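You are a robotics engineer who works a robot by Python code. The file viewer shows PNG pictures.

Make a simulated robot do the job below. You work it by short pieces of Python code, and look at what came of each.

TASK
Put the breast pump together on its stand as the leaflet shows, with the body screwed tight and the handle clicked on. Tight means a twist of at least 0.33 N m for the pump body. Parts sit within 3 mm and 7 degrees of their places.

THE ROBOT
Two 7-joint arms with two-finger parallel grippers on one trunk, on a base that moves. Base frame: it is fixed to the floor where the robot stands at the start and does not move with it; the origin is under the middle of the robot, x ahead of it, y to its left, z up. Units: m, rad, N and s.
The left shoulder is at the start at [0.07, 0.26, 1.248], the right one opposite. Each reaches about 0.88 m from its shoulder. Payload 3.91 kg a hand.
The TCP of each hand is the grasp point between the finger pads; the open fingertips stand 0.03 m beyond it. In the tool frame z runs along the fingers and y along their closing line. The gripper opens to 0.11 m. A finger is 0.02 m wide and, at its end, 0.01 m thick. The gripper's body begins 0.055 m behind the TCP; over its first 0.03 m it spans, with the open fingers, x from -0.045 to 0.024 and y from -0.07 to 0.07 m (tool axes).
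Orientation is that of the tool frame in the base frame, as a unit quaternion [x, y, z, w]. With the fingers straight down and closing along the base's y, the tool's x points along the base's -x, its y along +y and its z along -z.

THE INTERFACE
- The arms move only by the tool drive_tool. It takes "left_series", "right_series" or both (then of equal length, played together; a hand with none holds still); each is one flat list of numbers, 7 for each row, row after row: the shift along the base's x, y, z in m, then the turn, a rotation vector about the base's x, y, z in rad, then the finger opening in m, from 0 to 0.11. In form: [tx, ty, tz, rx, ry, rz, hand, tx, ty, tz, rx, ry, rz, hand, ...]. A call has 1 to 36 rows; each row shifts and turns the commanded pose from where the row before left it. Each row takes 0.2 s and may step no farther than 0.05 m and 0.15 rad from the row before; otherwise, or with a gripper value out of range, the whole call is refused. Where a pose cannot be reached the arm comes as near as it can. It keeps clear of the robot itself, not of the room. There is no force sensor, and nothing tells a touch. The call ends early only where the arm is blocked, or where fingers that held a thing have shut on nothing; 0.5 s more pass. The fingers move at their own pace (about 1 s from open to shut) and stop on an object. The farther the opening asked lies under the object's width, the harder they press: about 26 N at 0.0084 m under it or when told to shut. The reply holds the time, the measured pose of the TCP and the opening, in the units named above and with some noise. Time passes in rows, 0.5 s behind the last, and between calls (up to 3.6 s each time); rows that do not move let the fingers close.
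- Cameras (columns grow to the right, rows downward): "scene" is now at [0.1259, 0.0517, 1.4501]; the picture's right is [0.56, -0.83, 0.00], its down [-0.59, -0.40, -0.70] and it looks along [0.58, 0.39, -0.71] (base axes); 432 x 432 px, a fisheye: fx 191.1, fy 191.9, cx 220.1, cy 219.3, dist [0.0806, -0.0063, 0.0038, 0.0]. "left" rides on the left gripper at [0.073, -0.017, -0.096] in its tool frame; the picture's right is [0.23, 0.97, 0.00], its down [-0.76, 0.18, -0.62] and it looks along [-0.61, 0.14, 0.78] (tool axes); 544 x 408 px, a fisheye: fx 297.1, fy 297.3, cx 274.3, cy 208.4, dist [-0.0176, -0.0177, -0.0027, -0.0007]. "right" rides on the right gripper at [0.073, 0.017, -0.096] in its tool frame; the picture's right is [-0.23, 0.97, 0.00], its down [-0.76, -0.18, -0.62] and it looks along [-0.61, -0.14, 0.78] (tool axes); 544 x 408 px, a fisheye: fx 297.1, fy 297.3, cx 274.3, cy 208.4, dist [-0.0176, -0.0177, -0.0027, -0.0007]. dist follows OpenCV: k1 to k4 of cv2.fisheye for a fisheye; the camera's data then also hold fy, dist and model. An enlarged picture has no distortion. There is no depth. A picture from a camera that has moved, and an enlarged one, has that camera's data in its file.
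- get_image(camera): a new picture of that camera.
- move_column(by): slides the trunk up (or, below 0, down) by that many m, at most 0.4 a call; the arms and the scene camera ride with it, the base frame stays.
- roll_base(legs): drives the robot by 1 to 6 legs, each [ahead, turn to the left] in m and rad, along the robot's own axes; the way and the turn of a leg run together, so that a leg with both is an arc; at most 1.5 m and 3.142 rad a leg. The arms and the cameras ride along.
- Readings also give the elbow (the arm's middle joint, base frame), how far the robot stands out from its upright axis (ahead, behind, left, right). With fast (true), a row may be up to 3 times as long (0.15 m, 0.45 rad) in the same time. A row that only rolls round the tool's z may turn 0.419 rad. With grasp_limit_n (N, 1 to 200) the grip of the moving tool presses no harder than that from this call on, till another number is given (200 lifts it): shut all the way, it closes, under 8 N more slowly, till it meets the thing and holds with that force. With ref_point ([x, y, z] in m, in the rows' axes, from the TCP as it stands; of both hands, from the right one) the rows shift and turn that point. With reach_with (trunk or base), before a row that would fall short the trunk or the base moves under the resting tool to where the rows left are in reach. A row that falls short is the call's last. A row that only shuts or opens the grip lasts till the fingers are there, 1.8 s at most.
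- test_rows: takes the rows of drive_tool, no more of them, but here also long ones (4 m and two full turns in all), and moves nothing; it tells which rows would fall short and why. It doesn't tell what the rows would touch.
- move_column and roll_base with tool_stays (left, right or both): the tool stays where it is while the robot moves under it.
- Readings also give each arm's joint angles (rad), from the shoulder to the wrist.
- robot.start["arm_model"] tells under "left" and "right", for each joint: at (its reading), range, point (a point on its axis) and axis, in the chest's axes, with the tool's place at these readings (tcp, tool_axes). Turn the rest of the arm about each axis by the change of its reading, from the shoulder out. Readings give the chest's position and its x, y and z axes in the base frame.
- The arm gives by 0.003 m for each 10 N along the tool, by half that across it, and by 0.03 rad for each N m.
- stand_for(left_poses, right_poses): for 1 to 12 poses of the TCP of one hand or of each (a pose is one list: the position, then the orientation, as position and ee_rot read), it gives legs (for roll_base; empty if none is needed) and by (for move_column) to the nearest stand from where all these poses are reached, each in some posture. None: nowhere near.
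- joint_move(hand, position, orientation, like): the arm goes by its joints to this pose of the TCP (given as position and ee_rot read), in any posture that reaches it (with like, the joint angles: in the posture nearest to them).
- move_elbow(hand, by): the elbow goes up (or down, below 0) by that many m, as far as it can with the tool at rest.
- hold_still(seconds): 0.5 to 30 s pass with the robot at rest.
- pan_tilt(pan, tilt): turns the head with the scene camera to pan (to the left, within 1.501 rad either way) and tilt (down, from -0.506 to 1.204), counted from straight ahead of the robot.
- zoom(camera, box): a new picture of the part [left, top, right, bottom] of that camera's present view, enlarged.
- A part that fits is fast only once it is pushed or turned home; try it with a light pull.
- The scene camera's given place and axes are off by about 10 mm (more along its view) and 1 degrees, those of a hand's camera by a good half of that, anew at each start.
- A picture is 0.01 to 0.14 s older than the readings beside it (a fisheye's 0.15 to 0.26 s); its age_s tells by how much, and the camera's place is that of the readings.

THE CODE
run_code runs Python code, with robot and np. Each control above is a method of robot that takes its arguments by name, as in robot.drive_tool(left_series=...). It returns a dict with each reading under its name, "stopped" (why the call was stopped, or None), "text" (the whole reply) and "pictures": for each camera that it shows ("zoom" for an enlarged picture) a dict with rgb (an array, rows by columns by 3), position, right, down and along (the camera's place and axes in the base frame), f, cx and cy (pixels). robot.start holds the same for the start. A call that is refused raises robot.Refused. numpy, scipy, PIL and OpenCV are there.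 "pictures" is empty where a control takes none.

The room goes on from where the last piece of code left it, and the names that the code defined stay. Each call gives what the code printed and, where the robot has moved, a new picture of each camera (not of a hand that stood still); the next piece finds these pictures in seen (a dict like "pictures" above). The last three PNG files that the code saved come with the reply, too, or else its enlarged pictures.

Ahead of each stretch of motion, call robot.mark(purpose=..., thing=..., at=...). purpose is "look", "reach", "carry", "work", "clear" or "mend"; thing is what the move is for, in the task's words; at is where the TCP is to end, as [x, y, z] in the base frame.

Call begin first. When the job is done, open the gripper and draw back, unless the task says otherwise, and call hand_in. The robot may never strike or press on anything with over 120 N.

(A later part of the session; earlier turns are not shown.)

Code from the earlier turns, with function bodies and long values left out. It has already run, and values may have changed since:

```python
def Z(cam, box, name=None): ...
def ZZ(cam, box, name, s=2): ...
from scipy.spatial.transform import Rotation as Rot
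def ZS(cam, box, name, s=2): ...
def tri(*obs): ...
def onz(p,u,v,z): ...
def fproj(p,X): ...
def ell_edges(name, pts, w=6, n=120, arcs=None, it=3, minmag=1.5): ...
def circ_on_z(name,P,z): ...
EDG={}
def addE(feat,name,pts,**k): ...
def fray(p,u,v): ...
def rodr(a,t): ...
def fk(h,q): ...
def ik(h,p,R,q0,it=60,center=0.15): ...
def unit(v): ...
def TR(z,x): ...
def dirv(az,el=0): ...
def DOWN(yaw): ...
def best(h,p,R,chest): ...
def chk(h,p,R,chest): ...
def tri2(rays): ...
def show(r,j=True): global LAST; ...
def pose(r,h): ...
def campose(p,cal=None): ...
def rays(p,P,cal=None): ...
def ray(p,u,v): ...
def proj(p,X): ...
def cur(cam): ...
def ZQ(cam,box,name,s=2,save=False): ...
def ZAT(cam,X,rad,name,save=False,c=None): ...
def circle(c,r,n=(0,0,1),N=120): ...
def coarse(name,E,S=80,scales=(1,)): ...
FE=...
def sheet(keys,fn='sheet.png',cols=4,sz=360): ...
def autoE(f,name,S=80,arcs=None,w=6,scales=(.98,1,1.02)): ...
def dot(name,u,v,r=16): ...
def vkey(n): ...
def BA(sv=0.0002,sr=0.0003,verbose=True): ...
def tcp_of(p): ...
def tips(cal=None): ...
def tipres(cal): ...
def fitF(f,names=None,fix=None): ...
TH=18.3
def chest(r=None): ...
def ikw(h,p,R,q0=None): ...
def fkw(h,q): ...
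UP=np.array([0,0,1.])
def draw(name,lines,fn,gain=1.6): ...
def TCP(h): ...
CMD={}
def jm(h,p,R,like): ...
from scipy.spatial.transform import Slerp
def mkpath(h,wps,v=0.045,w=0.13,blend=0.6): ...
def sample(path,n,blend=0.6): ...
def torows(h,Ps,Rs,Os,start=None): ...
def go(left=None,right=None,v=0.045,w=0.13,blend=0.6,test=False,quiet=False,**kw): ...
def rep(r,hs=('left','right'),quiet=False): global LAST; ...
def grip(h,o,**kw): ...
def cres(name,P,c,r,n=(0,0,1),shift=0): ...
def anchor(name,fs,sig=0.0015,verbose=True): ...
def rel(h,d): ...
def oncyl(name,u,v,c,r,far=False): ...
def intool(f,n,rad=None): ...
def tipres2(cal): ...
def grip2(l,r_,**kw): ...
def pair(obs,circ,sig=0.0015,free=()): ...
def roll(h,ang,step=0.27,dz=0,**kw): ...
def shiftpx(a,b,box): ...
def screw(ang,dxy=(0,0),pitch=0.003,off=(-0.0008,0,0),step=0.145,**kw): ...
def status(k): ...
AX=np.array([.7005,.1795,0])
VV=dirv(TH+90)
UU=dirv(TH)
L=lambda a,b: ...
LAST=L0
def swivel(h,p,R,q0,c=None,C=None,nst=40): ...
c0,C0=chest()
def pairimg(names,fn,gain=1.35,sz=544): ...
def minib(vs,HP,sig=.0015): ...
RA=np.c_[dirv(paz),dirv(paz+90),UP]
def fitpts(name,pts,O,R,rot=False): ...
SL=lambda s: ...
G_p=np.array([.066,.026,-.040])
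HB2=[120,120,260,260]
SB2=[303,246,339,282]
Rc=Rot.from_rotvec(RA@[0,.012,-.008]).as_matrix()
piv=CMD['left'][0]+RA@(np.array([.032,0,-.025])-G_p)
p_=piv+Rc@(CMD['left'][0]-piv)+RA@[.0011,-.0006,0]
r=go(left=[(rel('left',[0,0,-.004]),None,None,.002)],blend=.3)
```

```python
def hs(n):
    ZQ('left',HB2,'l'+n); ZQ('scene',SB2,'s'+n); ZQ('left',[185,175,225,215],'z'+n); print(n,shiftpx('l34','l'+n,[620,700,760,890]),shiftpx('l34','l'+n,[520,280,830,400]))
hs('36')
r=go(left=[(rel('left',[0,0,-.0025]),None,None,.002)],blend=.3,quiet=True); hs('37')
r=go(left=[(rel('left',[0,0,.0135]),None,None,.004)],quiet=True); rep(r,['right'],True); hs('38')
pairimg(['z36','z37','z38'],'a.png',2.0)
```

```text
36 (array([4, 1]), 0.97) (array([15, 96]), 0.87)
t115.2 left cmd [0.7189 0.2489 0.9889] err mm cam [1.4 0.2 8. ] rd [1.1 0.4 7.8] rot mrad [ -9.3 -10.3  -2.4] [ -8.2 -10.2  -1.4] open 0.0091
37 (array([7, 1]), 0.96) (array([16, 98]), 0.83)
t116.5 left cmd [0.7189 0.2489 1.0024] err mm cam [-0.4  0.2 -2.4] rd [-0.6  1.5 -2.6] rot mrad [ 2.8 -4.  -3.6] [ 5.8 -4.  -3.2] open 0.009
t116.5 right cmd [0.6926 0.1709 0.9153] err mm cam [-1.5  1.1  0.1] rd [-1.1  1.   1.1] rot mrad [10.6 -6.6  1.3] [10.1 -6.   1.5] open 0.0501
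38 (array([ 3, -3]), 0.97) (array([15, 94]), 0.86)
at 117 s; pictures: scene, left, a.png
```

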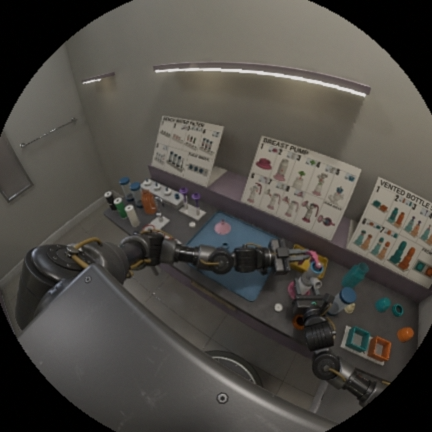

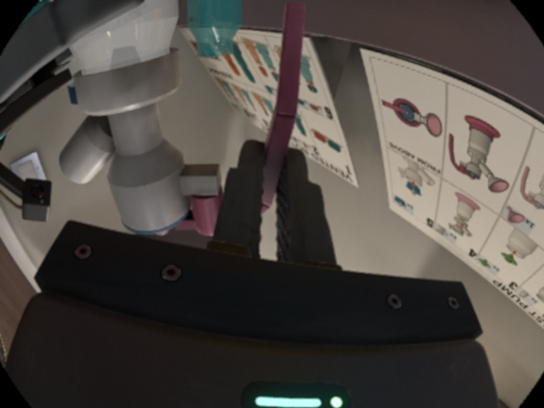

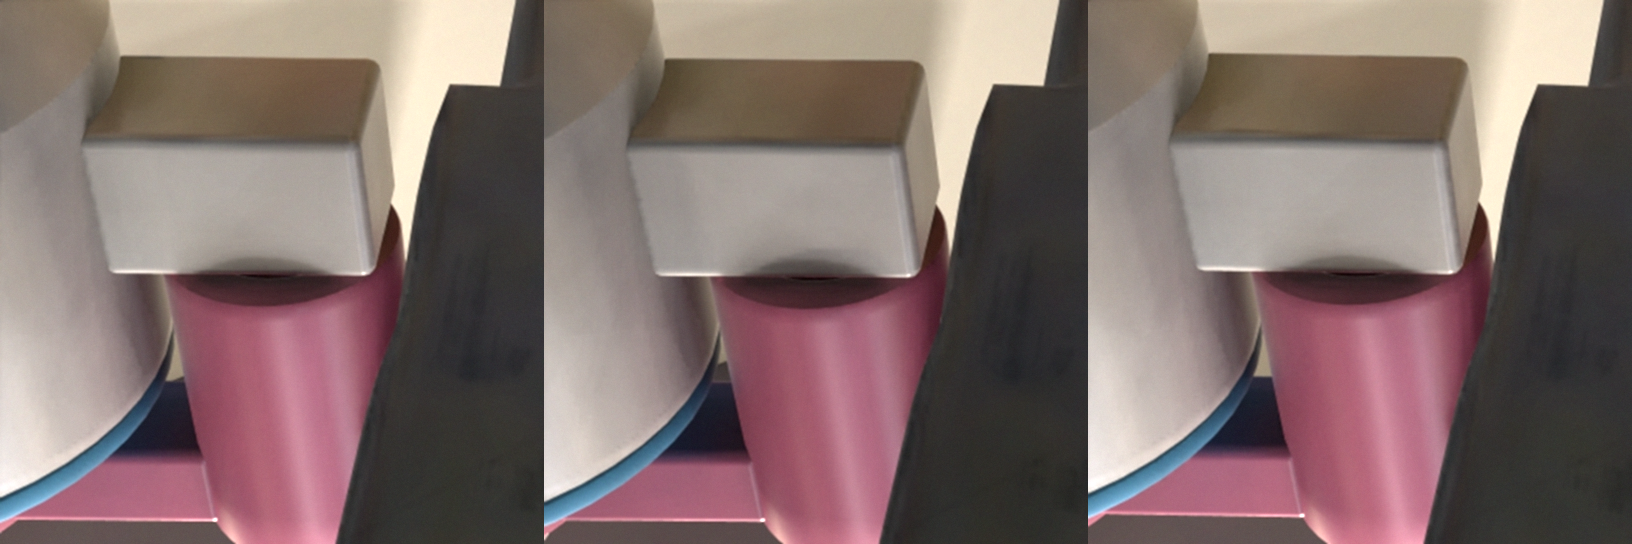

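```python
FE['sh_top']=np.array([.529,.506,.915,.0102])
addE('sh_top','L6',[(882,95),(905,152),(965,179),(1008,150),(1000,85),(925,47)],w=4,arcs=[(110,330)])
fitF('sh_top',['L1','L6']); fitF('sh_rim',['L1','l1_sh_rim'])
print('cone top',oncyl('L1',795,462,FE['sh_top'],.0102))
cc=c0+[0,0,.1]
def W(u,v,z): return u*UU+v*VV+z*UP
def ikc(h,p,R,q0):
    q,e,m=ik(h,C0.T@(np.array(p)-cc),C0.T@R,q0,center=.03); el_=cc+C0@fk(h,q)[2][3]; return '%s e%.3f m%.2f elb u%.2f v%.2f z%.2f'%(q.round(2),e,m,el_@UU,el_@VV,el_[2])
for (u,v,z,az,el) in ((.60,.07,1.12,70,-10),(.62,.08,1.10,60,0),(.62,.10,1.10,70,10),(.60,.12,1.10,60,15)):
    a=dirv(TH+az,el); pr=W(u,v,z)
    print(u,v,z,az,el,'\n  R',ikc('right',pr-0.022*a,TR(a,UP),[.5,.5,-1.4,1.9,.5,-.3,-2.5]),'\n  L',ikc('left',pr+0.063*a,TR(-a,UP),[.8,.6,-1.6,1.7,0,.6,-2.]))
print('pick',ikc('left',[.529,.506,.92],DOWN(-150),[1.1,.75,-1.6,1.6,-1.2,-.4,-.5]))
print('pick cu',ikc('left',[.674,.603,.92],DOWN(130),[1.18,.36,-1.6,.5,-1.2,0,-2.5]))
for az in (-35,-50): print('hold',ikc('left',AX+[0,0,.946],TR(dirv(az,-5),UP),[.8,.4,-1.6,1.6,.4,-.2,-2.3]))
```

```text
sh_top ['L1', 'L6'] [0.5286 0.5064 0.9178 0.0101] rms mm 0.31
sh_rim ['L1', 'l1_sh_rim'] [0.5285 0.5061 0.8584 0.0363] rms mm 0.41
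cone top [0.5186 0.5044 0.8868]
0.6 0.07 1.12 70 -10 
  R [ 0.68  0.55 -1.49  2.14  0.07 -0.38 -2.41] e0.000 m0.37 elb u0.49 v-0.43 z1.16 
  L [ 0.97  0.77 -1.75  1.56  0.07  1.16 -2.22] e0.000 m0.78 elb u0.52 v0.50 z1.25
0.62 0.08 1.1 60 0 
  R [ 0.58  0.47 -1.6   1.99  0.47 -0.23 -2.62] e0.000 m0.39 elb u0.47 v-0.40 z1.12 
  L [ 1.21  0.65 -1.97  1.39 -0.02  1.29 -2.27] e0.000 m0.60 elb u0.57 v0.47 z1.29
0.62 0.1 1.1 70 10 
  R [ 0.63  0.42 -1.63  1.79  0.45  0.13 -2.49] e0.000 m0.51 elb u0.48 v-0.39 z1.13 
  L [ 1.2   0.85 -1.8   1.64 -0.32  0.97 -2.41] e0.000 m0.60 elb u0.53 v0.52 z1.31
0.6 0.12 1.1 60 15 
  R [ 0.52  0.31 -1.7   1.77  0.71  0.09 -2.66] e0.000 m0.35 elb u0.45 v-0.35 z1.10 
  L [ 1.37  0.79 -1.96  1.62 -0.45  1.06 -2.54] e0.000 m0.47 elb u0.55 v0.51 z1.35
pick [ 1.13  0.74 -1.72  1.64 -1.13 -0.35 -0.52] e0.000 m0.34 elb u0.55 v0.49 z1.29
pick cu [ 1.27  0.37 -1.99  0.65 -1.02  0.22 -2.36] e0.000 m0.45 elb u0.62 v0.37 z1.30
hold [ 0.63  0.28 -1.72  1.26  0.59  0.07 -2.28] e0.000 m0.68 elb u0.49 v0.33 z1.12
hold [ 0.72  0.3  -1.73  1.17  0.41  0.35 -2.22] e0.000 m0.70 elb u0.52 v0.34 z1.14
at 117 s; pictures: none, as the robot has not moved
```

```python
robot.mark(purpose='clear',thing='handle',at=(CMD['left'][0]-0.045*CMD['left'][1][:,2]).tolist())
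r=go(left=[(rel('left',[0,0,-.0045]),None,None,.004)],blend=.3,quiet=True)
r=grip2(0.019,0.075)
r=go(left=[(CMD['left'][0]-0.045*CMD['left'][1][:,2],None,None,.02)],right=[(CMD['right'][0]-0.065*dirv(45.3),None,0.09,.025)])
ZQ('scene',[280,245,345,310],'s40',save=True)
ZQ('left',[110,60,290,240],'l40',save=True);
```

```text
t117.2 left cmd [0.7189 0.2489 0.9979] err mm cam [ 0.8  0.3 -1.6] rd [ 0.2 -0.5 -0.5] rot mrad [-1.4 -3.7 -2.1] [-1.7 -4.4 -5. ] open 0.009
t117.9 left cmd [0.7189 0.2489 0.9979] err mm cam [ 0.2  0.  -2.7] rd [ 1.5 -0.1 -2.2] rot mrad [-1.7 -2.5 -3.5] [-1.8 -4.7 -2.4] open 0.0194
t117.9 right cmd [0.6926 0.1709 0.9153] err mm cam [-0.1  0.5 -2. ] rd [-1.  -0.6 -0.8] rot mrad [ 2.4 -2.7  0.2] [ 2.4 -3.1 -0.7] open 0.0754
t119.3 left cmd [0.6824 0.2752 0.9979] err mm cam [ 0.8 -0.7  0.7] rd [ 0.7  0.9 -0.3] rot mrad [-0.8 -2.2 -2.8] [-0.9 -1.7 -4.8] open 0.0194
     q [0.6, 0.639, -1.312, 1.808, 0.257, -0.01, 0.56] elb [0.2991, 0.5852, 1.0548] chest z 1.318
t119.3 right cmd [0.6469 0.1247 0.9153] err mm cam [ 0.8  0.3 -1.8] rd [ 0.2 -1.4 -0.9] rot mrad [ 0.3 -2.6 -1. ] [-1.2 -1.6 -0.4] open 0.0904
     q [0.328, 0.564, -1.459, 1.997, 0.84, -0.525, -2.801] elb [0.5044, -0.297, 0.9975] chest z 1.318
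at 119 s; pictures: scene, right, left, s40.png, l40.png
```

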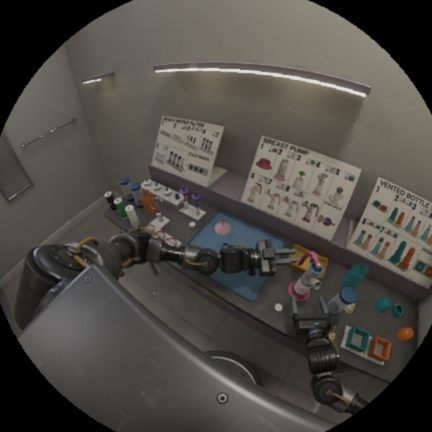

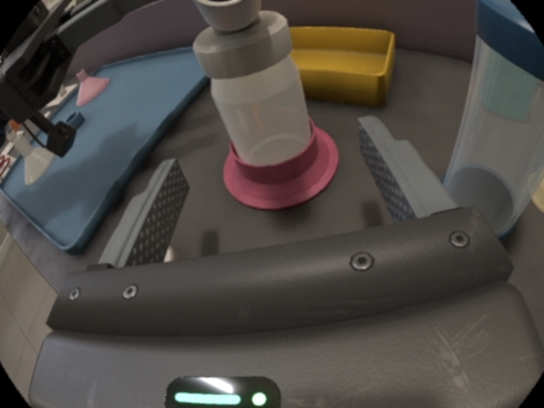

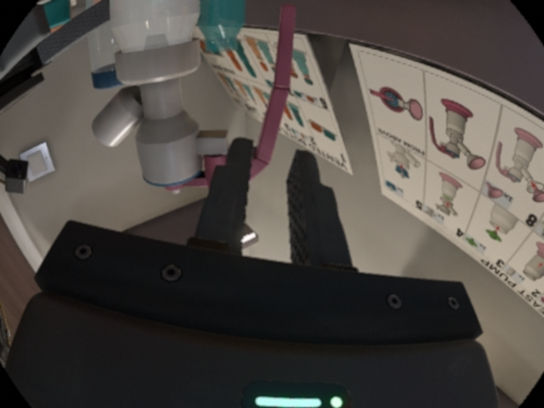

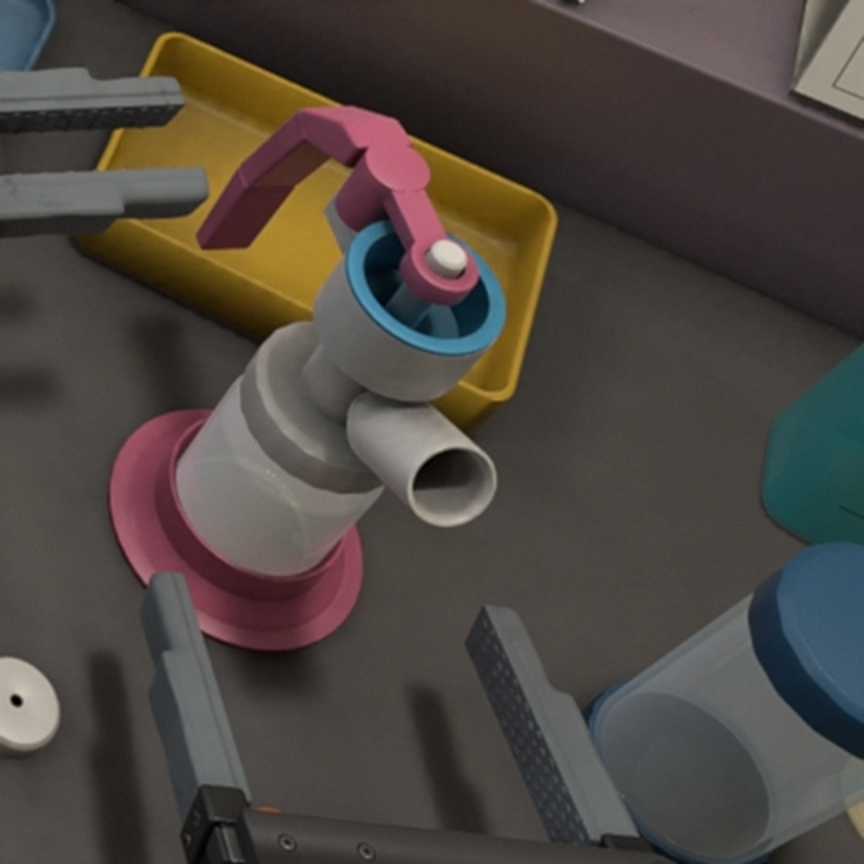

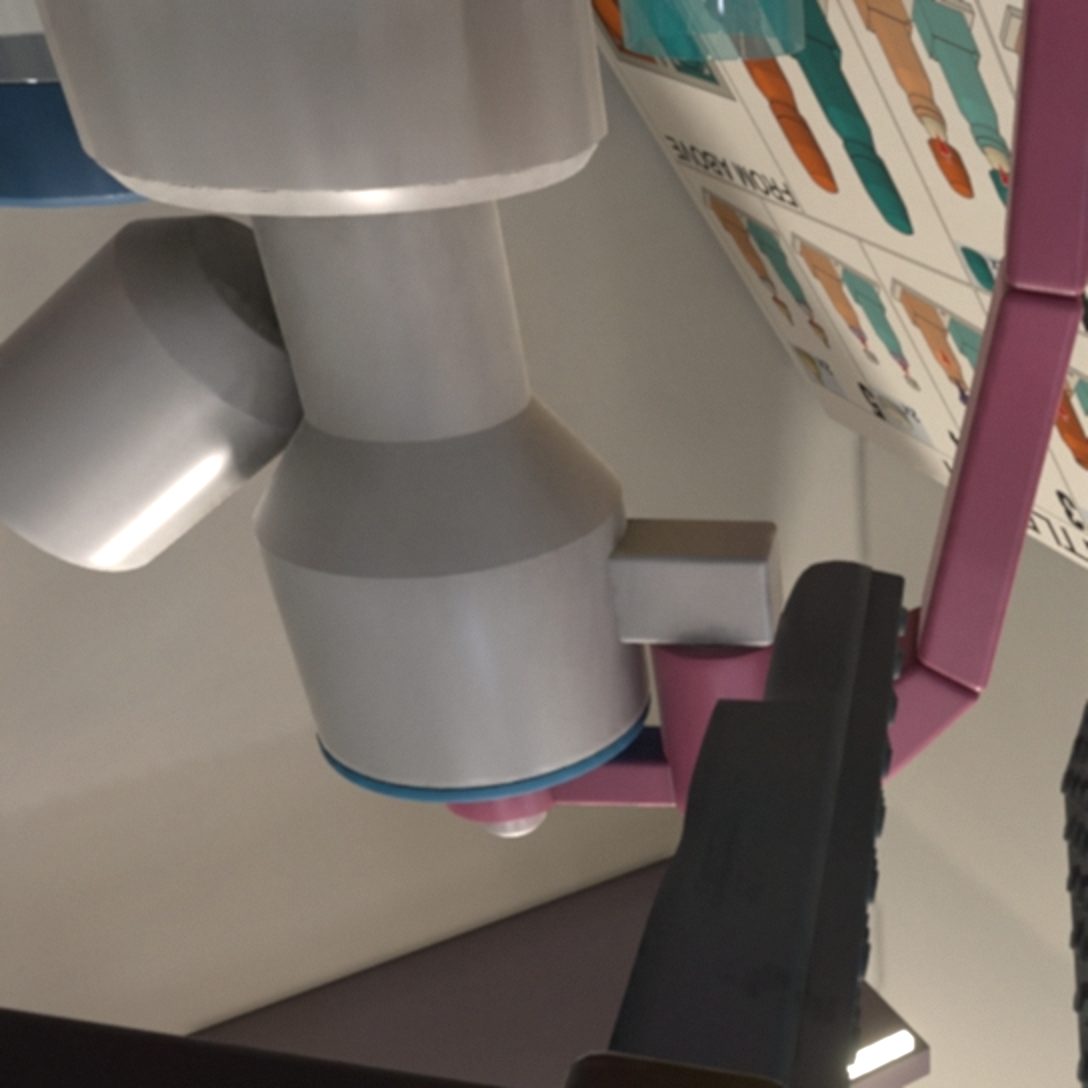

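```python
ZQ('left',[80,75,160,155],'l41',save=True); ZQ('left',[420,60,544,184],'l41b',save=True); ZQ('right',[185,0,355,215],'r41',save=True);
```

```text
at 119 s; pictures: l41.png, l41b.png, r41.png
```

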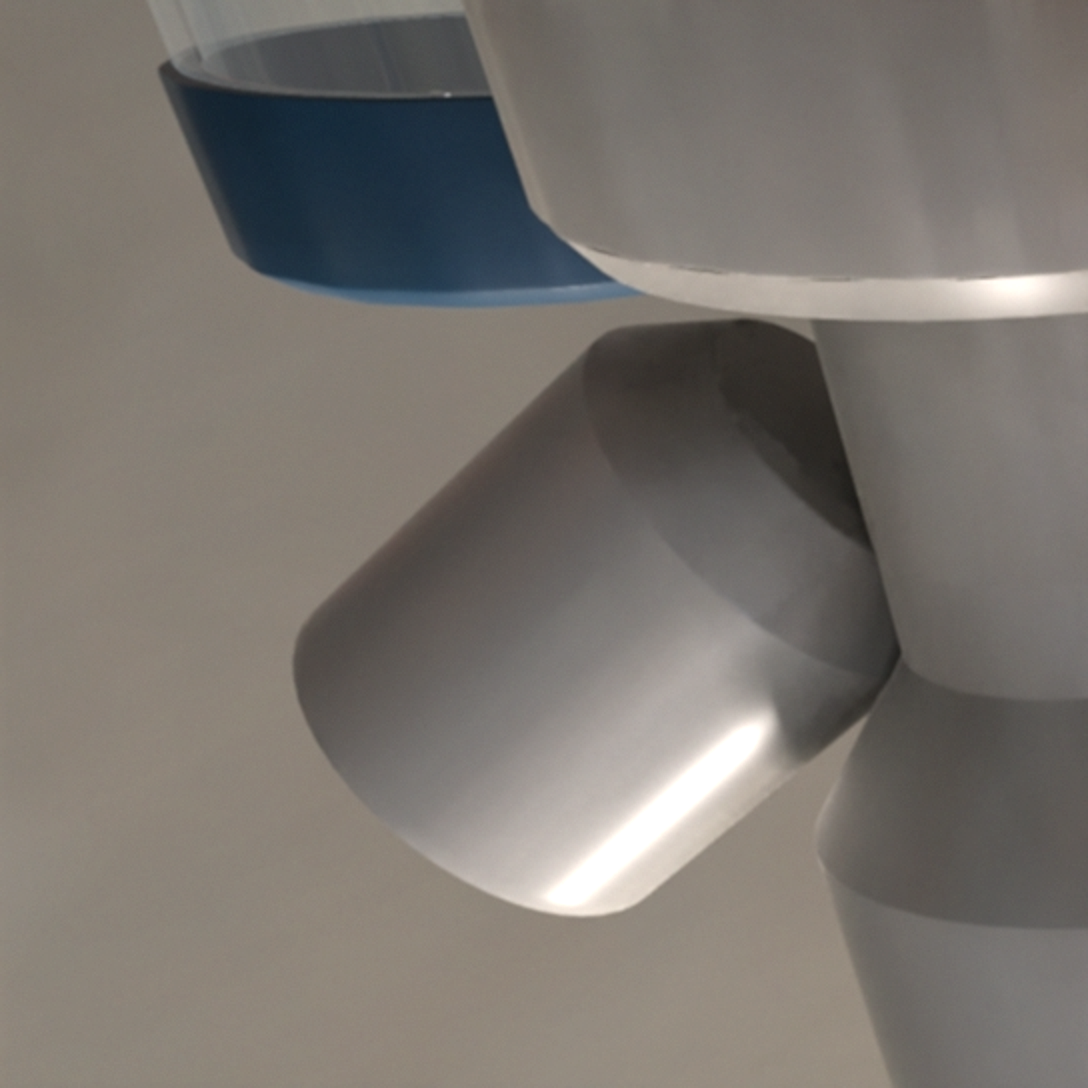

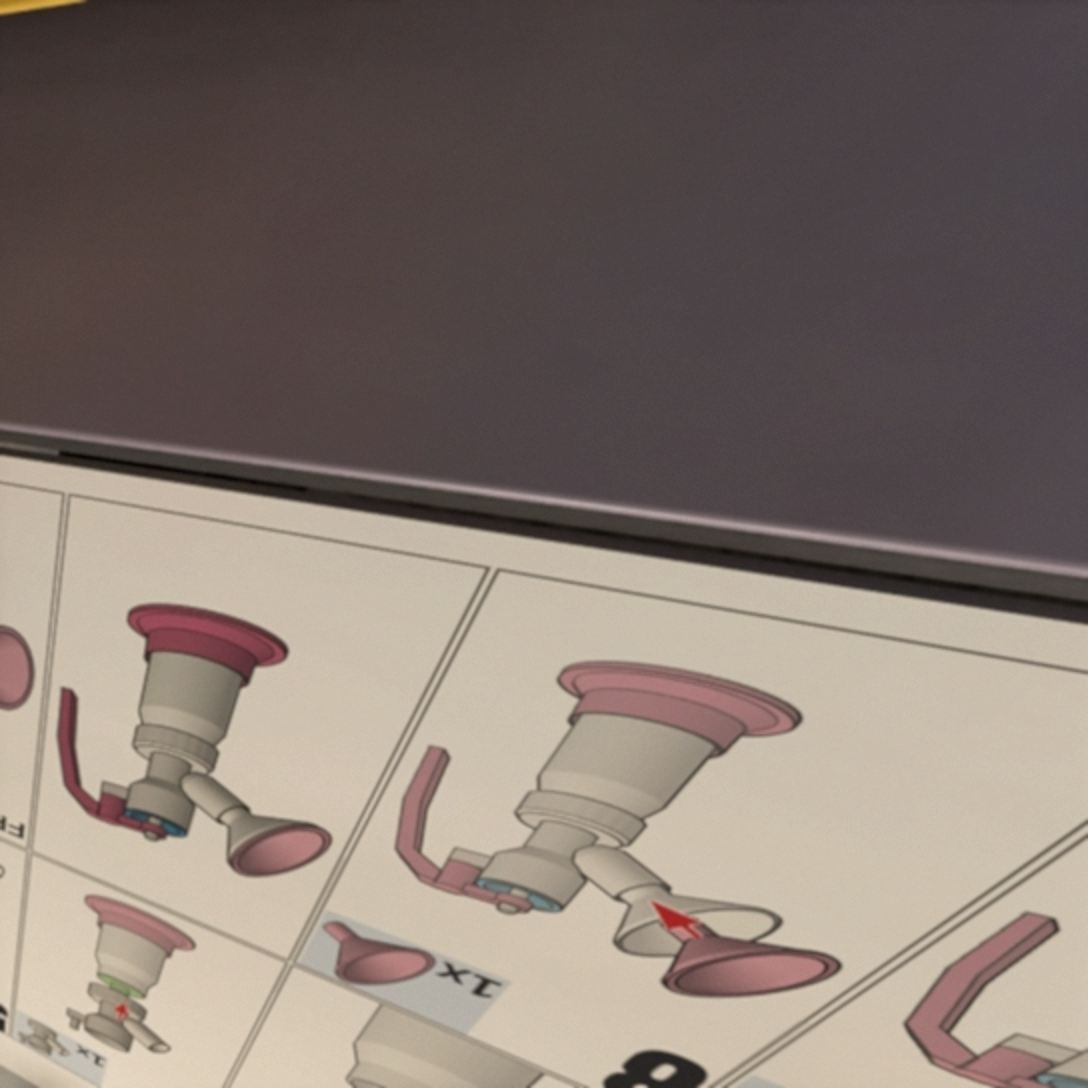

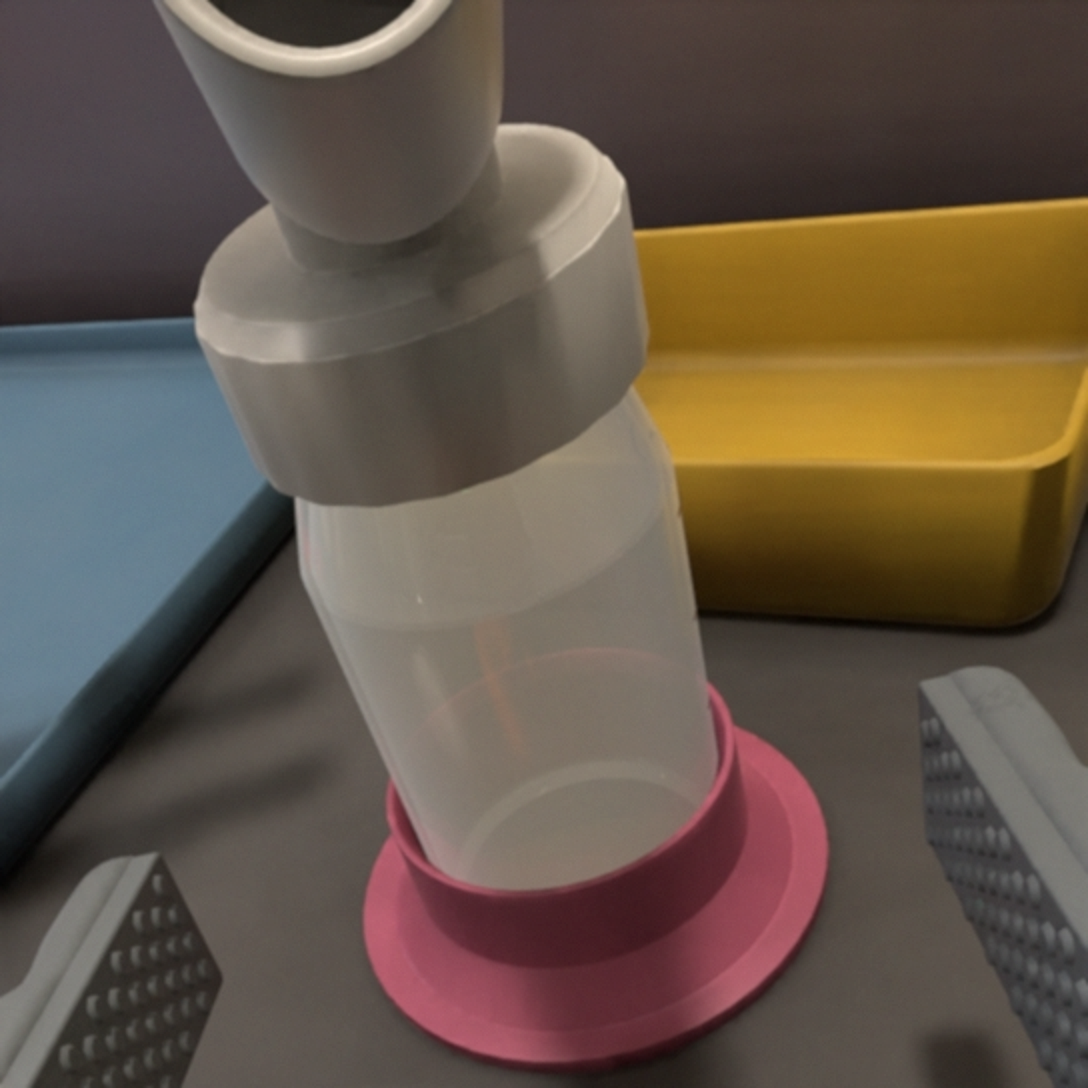

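```python
def plane_n(name,a,b): return unit(np.cross(ray(name,*a)[1],ray(name,*b)[1]))
for a,b in (((320,608),(590,348)),((645,898),(860,720))):
    n=plane_n('l41',a,b); d=unit(np.cross(n,RA[:,1])); print('port el',np.degrees(np.arcsin(abs(d[2]))))
SH=np.array([.5286,.5063,.917]); RS=DOWN(-150)
aH=dirv(TH+70,0); pHO=W(.60,.08,1.11); RHO=TR(aH,UP); RLO=TR(-aH,UP)
robot.mark(purpose='reach',thing='shield',at=[.5286,.5063,.919])
z0_=LAST['chest position'][2]
r=show(robot.move_column(by=0.10),False)
for h in CMD: CMD[h][0]=CMD[h][0]+[0,0,.1]
rep(r); c0,C0=chest()
def preview(h,wp,pts=(),n=None,every=2,w=.13):
    path=mkpath(h,wp,w=w); n=n or int(np.ceil(path[0][-1]+1.44)); S=sample(path,n); q=np.array(LAST[h+'_joint angles']); c,C=chest()
    for i,(p_,R_) in enumerate(zip(S[0],S[1])):
        q,e,m=ik(h,C.T@(p_-c),C.T@R_,q,it=10,center=0); el_=fkw(h,q)[2][3]
        if i%every==0 or i==n-1: print(p_.round(3),[(p_+R_@x).round(3).tolist() for x in pts],q.round(2),'m%.2f e%.3f elb u%.2f v%.2f z%.2f'%(m,e,el_@UU,el_@VV,el_[2]))
def mid(Ra,Rb,s): return Slerp([0,1],Rot.from_matrix(np.array([Ra,Rb])))(s).as_matrix()
wl=[(SH+[.015,-.02,.13],mid(CMD['left'][1],RS,.93),0.045),(SH+[0,0,.055],RS,None,.03)]
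wr=[(rel('right',[-.02,-.01,.06]),None,None),(pHO-0.065*aH,RHO,0.095)]
preview('left',wl,[[.1,-.017,-.1]]); preview('right',wr,[[0,.06,.03]]); go(left=wl,right=wr,test=True)
```

```text
port el 35.07931658492633
port el 35.2538161938696
t 121.1 stopped: None
  left [0.6824 0.2754 1.0949] [ 0.286  0.646 -0.149  0.692] open 0.0194
  right [0.646  0.1248 1.0148] [ 0.737  0.307  0.556 -0.232] open 0.0904
  chest [0.1959, 0.0647, 1.4188] base [0.1944, 0.0668, 0.319]
t121.1 left cmd [0.6824 0.2752 1.0979] err mm cam [ 1.8 -1.  -2.2] rd [ 0.   0.2 -3. ] rot mrad [-0.2 -1.6 -1.7] [-0.9 -1.7 -4.8] open 0.0194
     q [0.606, 0.637, -1.321, 1.803, 0.264, -0.007, 0.562] elb [0.2991, 0.5824, 1.1579] chest z 1.4188
t121.1 right cmd [0.6469 0.1247 1.0153] err mm cam [ 0.1  0.3 -1.7] rd [-0.9  0.1 -0.5] rot mrad [ 1.4 -1.1  0.7] [ 1.4 -0.5 -0.8] open 0.0904
     q [0.34, 0.564, -1.48, 1.993, 0.855, -0.527, -2.796] elb [0.5067, -0.2947, 1.1031] chest z 1.4188
[0.679 0.281 1.097] [[0.602, 0.349, 0.998]] [ 0.63  0.67 -1.33  1.82  0.23 -0.    0.56] m0.70 e0.000 elb u0.47 v0.47 z1.17
[0.662 0.305 1.091] [[0.597, 0.402, 1.009]] [ 0.75  0.77 -1.39  1.83  0.04  0.06  0.53] m0.68 e0.000 elb u0.48 v0.50 z1.21
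[0.645 0.332 1.084] [[0.596, 0.452, 1.025]] [ 0.89  0.85 -1.46  1.83 -0.16  0.14  0.45] m0.68 e0.000 elb u0.49 v0.52 z1.25
[0.628 0.358 1.078] [[0.599, 0.494, 1.045]] [ 1.04  0.89 -1.53  1.83 -0.36  0.19  0.35] m0.69 e0.000 elb u0.50 v0.53 z1.29
[0.61  0.385 1.071] [[0.603, 0.527, 1.068]] [ 1.17  0.9  -1.6   1.82 -0.57  0.21  0.22] m0.69 e0.000 elb u0.52 v0.54 z1.32
[0.593 0.411 1.065] [[0.609, 0.551, 1.09]] [ 1.3   0.89 -1.68  1.82 -0.75  0.19  0.09] m0.69 e0.000 elb u0.53 v0.53 z1.34
[0.575 0.438 1.059] [[0.613, 0.565, 1.111]] [ 1.39  0.87 -1.76  1.83 -0.91  0.13 -0.03] m0.56 e0.000 elb u0.54 v0.53 z1.37
[0.558 0.465 1.052] [[0.615, 0.571, 1.128]] [ 1.47  0.83 -1.83  1.86 -1.05  0.03 -0.14] m0.42 e0.000 elb u0.55 v0.52 z1.38
[0.542 0.488 1.034] [[0.613, 0.57, 1.126]] [ 1.49  0.79 -1.91  1.88 -1.13 -0.1  -0.22] m0.34 e0.000 elb u0.56 v0.51 z1.39
[0.531 0.503 0.984] [[0.608, 0.571, 1.082]] [ 1.41  0.76 -1.97  1.81 -1.08 -0.22 -0.33] m0.38 e0.000 elb u0.57 v0.50 z1.36
[0.529 0.506 0.972] [[0.607, 0.571, 1.072]] [ 1.39  0.75 -1.98  1.79 -1.07 -0.25 -0.35] m0.40 e0.000 elb u0.57 v0.50 z1.35
[0.642 0.122 1.03 ] [[0.705, 0.101, 1.021]] [ 0.34  0.57 -1.48  2.05  0.88 -0.56 -2.84] m0.16 e0.000 elb u0.39 v-0.44 z1.10
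[0.619 0.124 1.076] [[0.684, 0.107, 1.068]] [ 0.35  0.61 -1.49  2.22  0.87 -0.61 -2.93] m0.07 e0.000 elb u0.39 v-0.45 z1.11
[0.595 0.147 1.089] [[0.661, 0.145, 1.082]] [ 0.45  0.66 -1.56  2.21  0.68 -0.47 -2.75] m0.25 e0.000 elb u0.41 v-0.47 z1.13
[0.57  0.172 1.099] [[0.636, 0.185, 1.095]] [ 0.55  0.67 -1.62  2.16  0.5  -0.3  -2.62] m0.35 e0.000 elb u0.44 v-0.47 z1.15
[0.547 0.195 1.108] [[0.609, 0.22, 1.107]] [ 0.64  0.64 -1.65  2.11  0.38 -0.12 -2.54] m0.41 e0.000 elb u0.46 v-0.46 z1.16
[0.543 0.199 1.11 ] [[0.603, 0.228, 1.11]] [ 0.66  0.63 -1.66  2.09  0.35 -0.09 -2.53] m0.42 e0.000 elb u0.47 v-0.46 z1.16
20 rows: every row is in reach
at 121 s; pictures: scene, right, left
```

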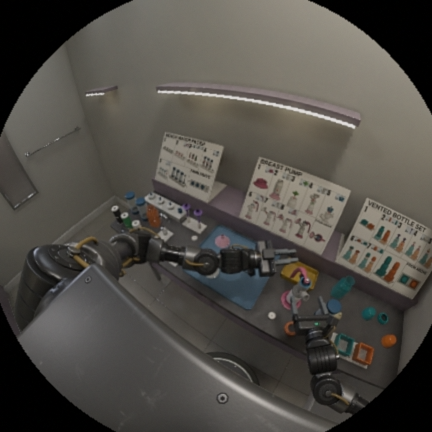

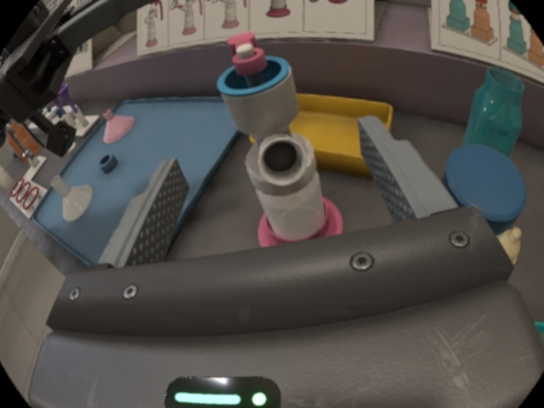

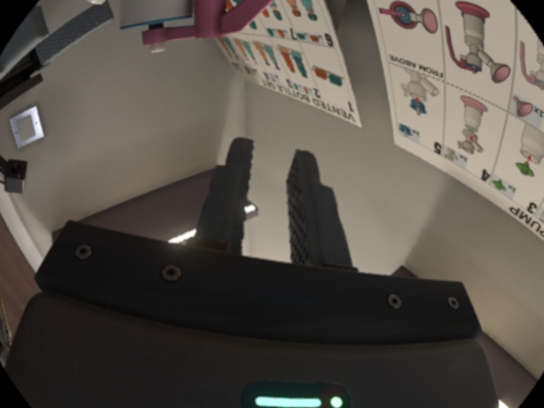

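```python
ZQ('right',[205,25,365,185],'r42',save=True)
r=go(left=wl,right=wr)
ZAT('left',SH-[0,0,.03],0.055,'l43',save=True)
FE['sh_rim']=np.array([.5286,.5063,.856,.0365]); autoE('sh_rim','l43',S=50,w=5); autoE('sh_top','l43',S=50,w=4)
P,RT=tcp_of('l43')
for f,z in (('sh_rim',.856),('sh_top',.917)): print(f,intool(f,'l43')*1000, RT.T@(np.r_[circ_on_z('l43',EDG[(f,'l43')],z)[0],z]-P)*1000)
sheet([('sh_rim','l43'),('sh_top','l43')],cols=2)
```

```text
t125.5 left cmd [0.5286 0.5063 0.972 ] err mm cam [ 0.5  0.6 -0.4] rd [ 0.8  0.3 -1.4] rot mrad [-0.6  3.5 -2.5] [-1.   3.9 -6. ] open 0.0443
     q [1.382, 0.749, -1.974, 1.782, -1.077, -0.239, -0.367] elb [0.3839, 0.6473, 1.3517] chest z 1.4192
t125.5 right cmd [0.5426 0.1994 1.11  ] err mm cam [ 1.4 -0.1 -1.3] rd [ 0.8  1.  -2.1] rot mrad [-3.7 -0.6 -5.9] [-4.   0.1 -2.3] open 0.0954
     q [0.642, 0.63, -1.639, 2.086, 0.34, -0.089, -2.529] elb [0.5853, -0.2899, 1.161] chest z 1.4192
sh_rim [  0.8555  -1.0535 118.064 ] [  1.6477  -1.2132 115.6158]
sh_top [ 0.8787 -0.7346 57.1004] [ 2.0086 -0.9694 54.6139]
at 125 s; pictures: scene, right, left, r42.png, l43.png, sheet.png
```

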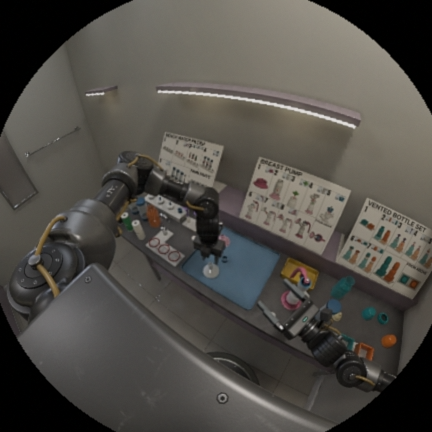

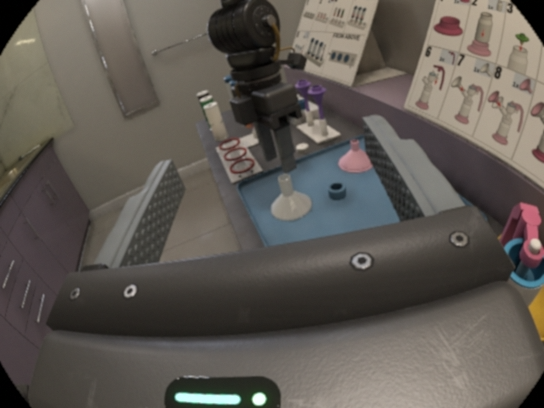

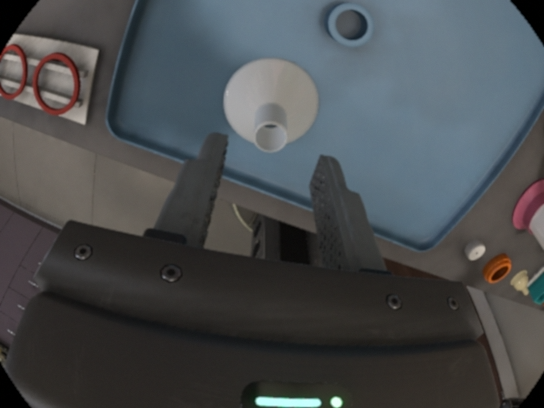

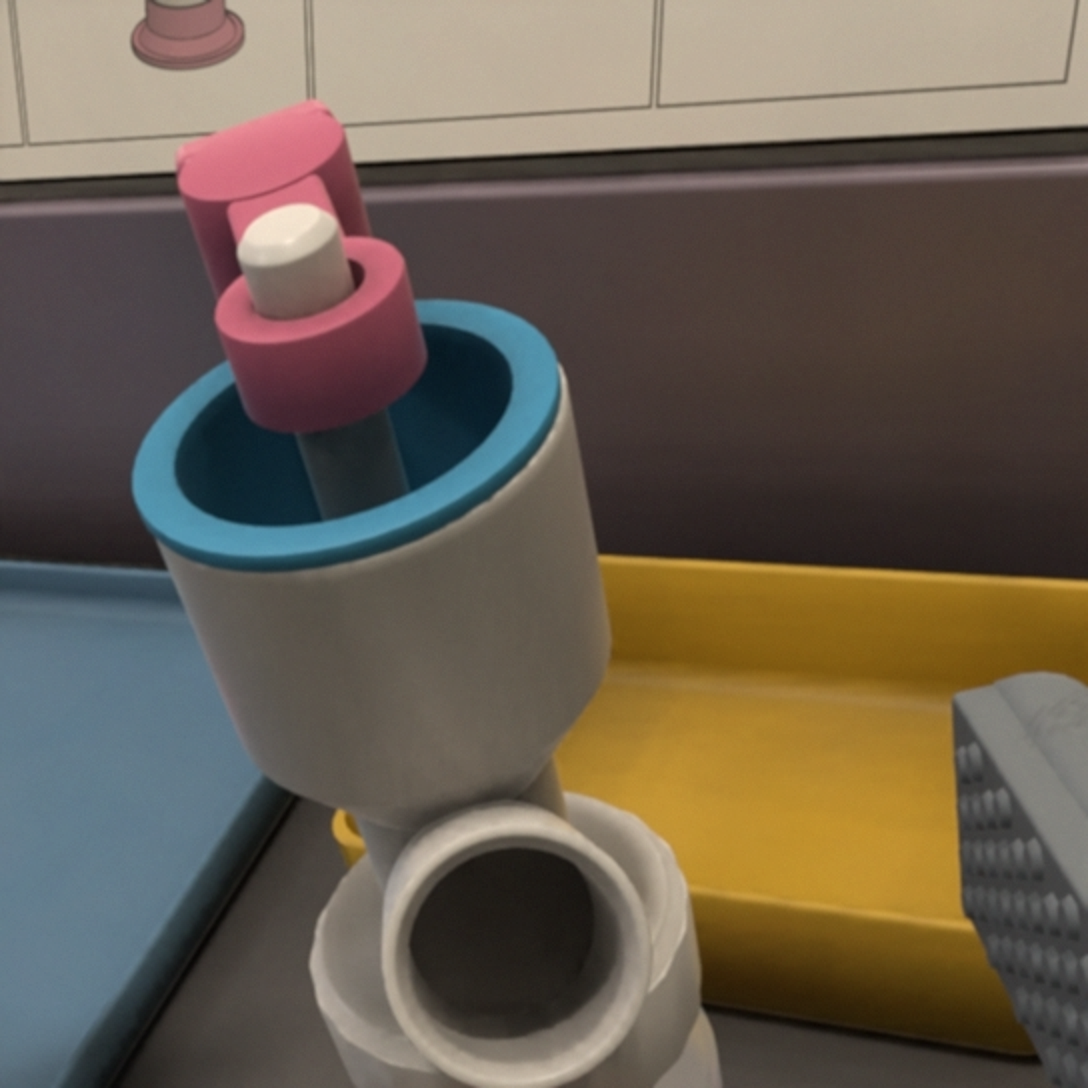

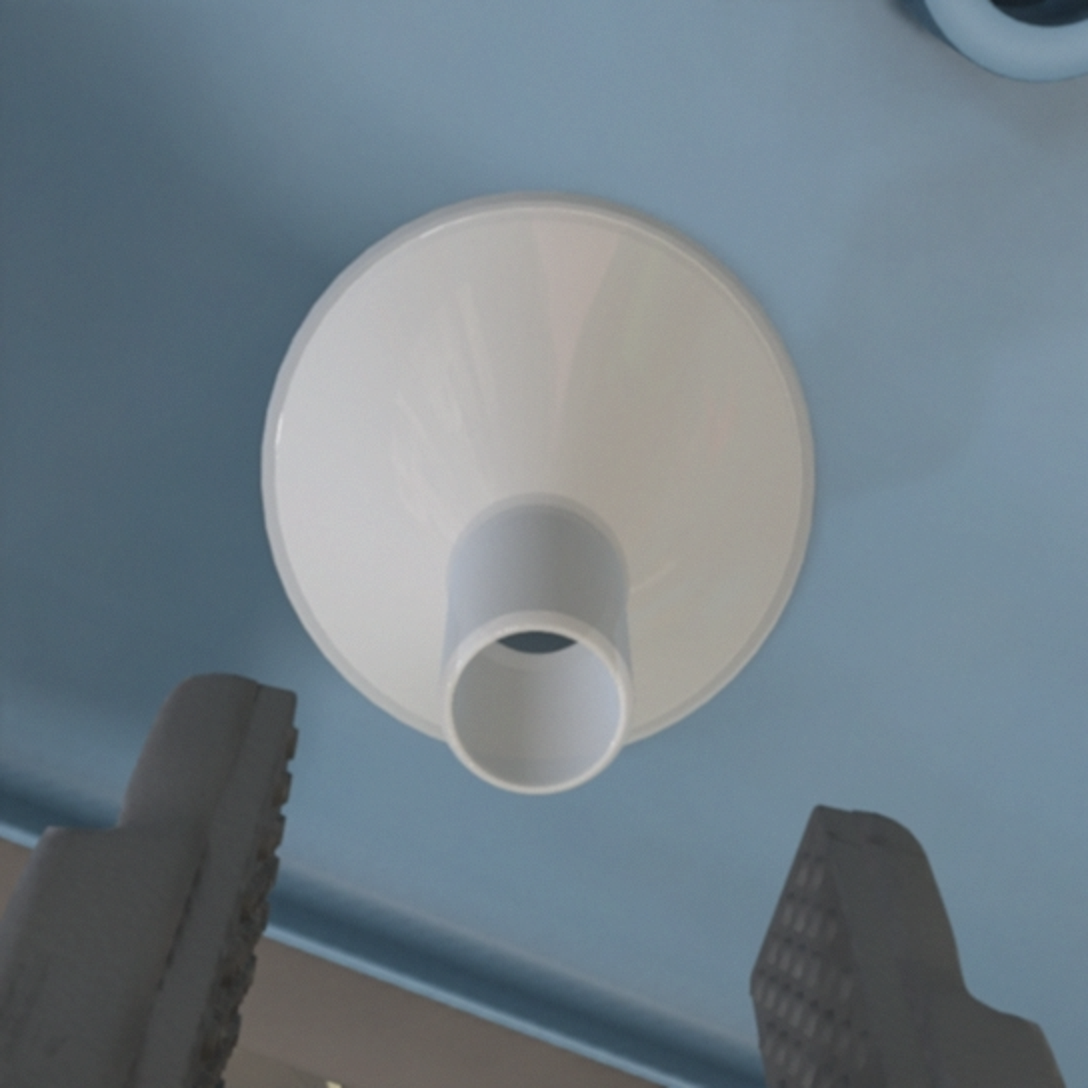

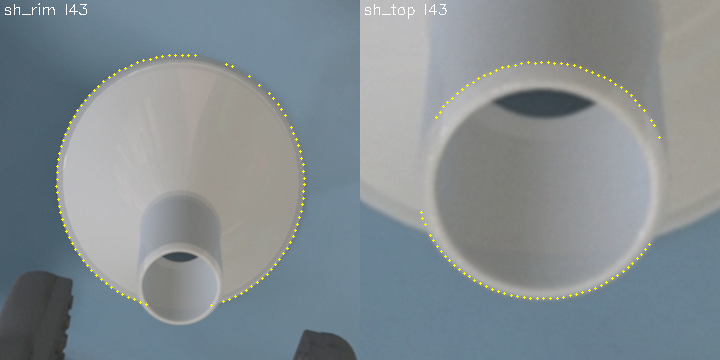

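```python
r=go(left=[(rel('left',RS@[.0013,-.001,.02]),None,0.034,.018),(rel('left',RS@[.0013,-.001,.052]),None,None,.015)],quiet=True)
r=grip('left',0.0); assert .017<r['left_opening']<.023
ZAT('left',SH-[0,0,.03],0.05,'l44'); autoE('sh_rim','l44',S=50,w=5,arcs=[(0,180)]); ts=intool('sh_rim','l44'); print(ts*1000)
pL=pHO+0.065*aH
wl=[(rel('left',[0,0,.06]),None,None,.03),(pL+0.05*aH+[0,0,-.01],mid(RS,RLO,.9),None),(pL,RLO,None,.03)]
preview('left',wl,[[0,0,.066]]); go(left=wl,test=True)
```

```text
t127.0 left cmd [0.5292 0.5078 0.92  ] err mm cam [0.7 0.2 0.3] rd [0.7 0.7 0.8] rot mrad [ 0.   3.2 -2.9] [-1.   3.9 -6. ] open 0.0336
t127.9 left cmd [0.5292 0.5078 0.92  ] err mm cam [0.7 0.3 0.3] rd [0.7 0.8 0.9] rot mrad [-0.3  3.  -2.8] [-1.   3.9 -6. ] open 0.0193
[-0.7841 -0.3191 66.4812]
[0.529 0.508 0.931] [[0.529, 0.508, 0.865]] [ 1.3   0.72 -1.98  1.69 -1.   -0.27 -0.44] m0.47 e0.000 elb u0.56 v0.49 z1.33
[0.53  0.505 0.978] [[0.531, 0.504, 0.912]] [ 1.38  0.78 -1.96  1.81 -1.06 -0.26 -0.4 ] m0.41 e0.000 elb u0.56 v0.50 z1.35
[0.532 0.492 0.995] [[0.542, 0.484, 0.93]] [ 1.38  0.89 -1.93  1.93 -0.91 -0.29 -0.61] m0.55 e0.000 elb u0.53 v0.53 z1.36
[0.534 0.477 1.009] [[0.553, 0.461, 0.948]] [ 1.34  0.99 -1.9   1.99 -0.72 -0.27 -0.89] m0.52 e0.000 elb u0.50 v0.56 z1.36
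[0.536 0.462 1.022] [[0.561, 0.437, 0.967]] [ 1.28  1.07 -1.88  2.01 -0.54 -0.17 -1.16] m0.50 e0.000 elb u0.47 v0.58 z1.35
[0.538 0.448 1.036] [[0.566, 0.412, 0.988]] [ 1.23  1.11 -1.87  1.99 -0.38 -0.01 -1.41] m0.52 e0.000 elb u0.46 v0.58 z1.35
[0.54  0.433 1.05 ] [[0.569, 0.389, 1.01]] [ 1.19  1.12 -1.86  1.95 -0.26  0.18 -1.61] m0.56 e0.000 elb u0.45 v0.59 z1.34
[0.542 0.418 1.064] [[0.569, 0.366, 1.033]] [ 1.16  1.1  -1.86  1.88 -0.17  0.39 -1.78] m0.63 e0.000 elb u0.45 v0.58 z1.33
[0.544 0.404 1.077] [[0.566, 0.345, 1.056]] [ 1.14  1.06 -1.86  1.8  -0.11  0.61 -1.93] m0.71 e0.000 elb u0.47 v0.57 z1.32
[0.547 0.389 1.091] [[0.561, 0.325, 1.079]] [ 1.13  0.99 -1.86  1.72 -0.07  0.82 -2.06] m0.71 e0.000 elb u0.48 v0.56 z1.31
[0.547 0.361 1.103] [[0.552, 0.295, 1.099]] [ 1.13  0.9  -1.87  1.65 -0.04  0.99 -2.2 ] m0.70 e0.000 elb u0.51 v0.54 z1.30
[0.546 0.329 1.11 ] [[0.545, 0.263, 1.11]] [ 1.13  0.82 -1.88  1.63 -0.01  1.05 -2.28] m0.68 e0.000 elb u0.53 v0.51 z1.29
23 rows: every row is in reach
at 128 s; pictures: scene, left, 539_zoom.png
```

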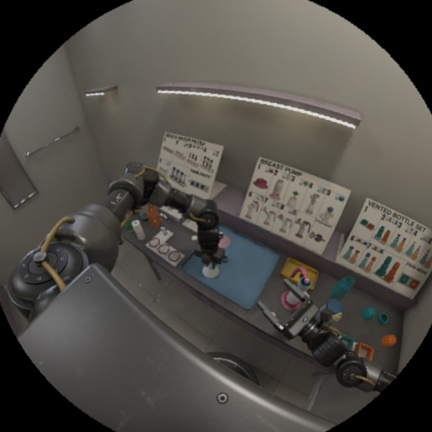

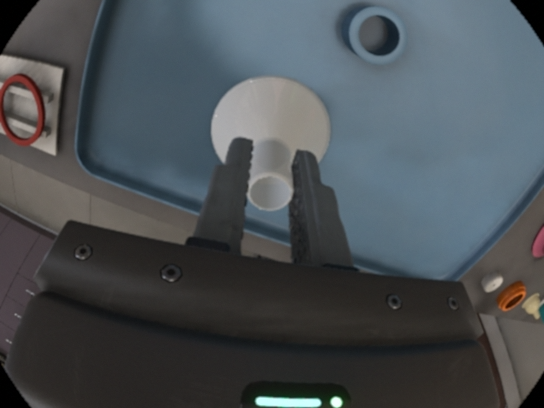

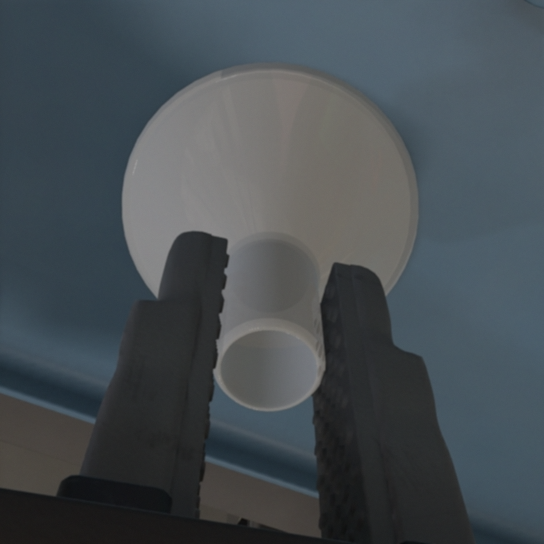

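```python
robot.mark(purpose='carry',thing='shield',at=pL.tolist())
r=go(left=wl)
ZAT('right',pHO,0.06,'r45',save=True); ZAT('scene',pHO,0.075,'s45',save=True);
```

```text
t133.0 left cmd [0.5465 0.3293 1.11  ] err mm cam [0.9 1.5 0.7] rd [ 1.   0.7 -0.1] rot mrad [-1.9 -2.1 -2.1] [-2.1 -4.  -4.3] open 0.0193
     q [1.143, 0.817, -1.892, 1.634, -0.003, 1.052, -2.271] elb [0.3375, 0.6566, 1.2896] chest z 1.4167
at 133 s; pictures: scene, right, left, r45.png, s45.png
```

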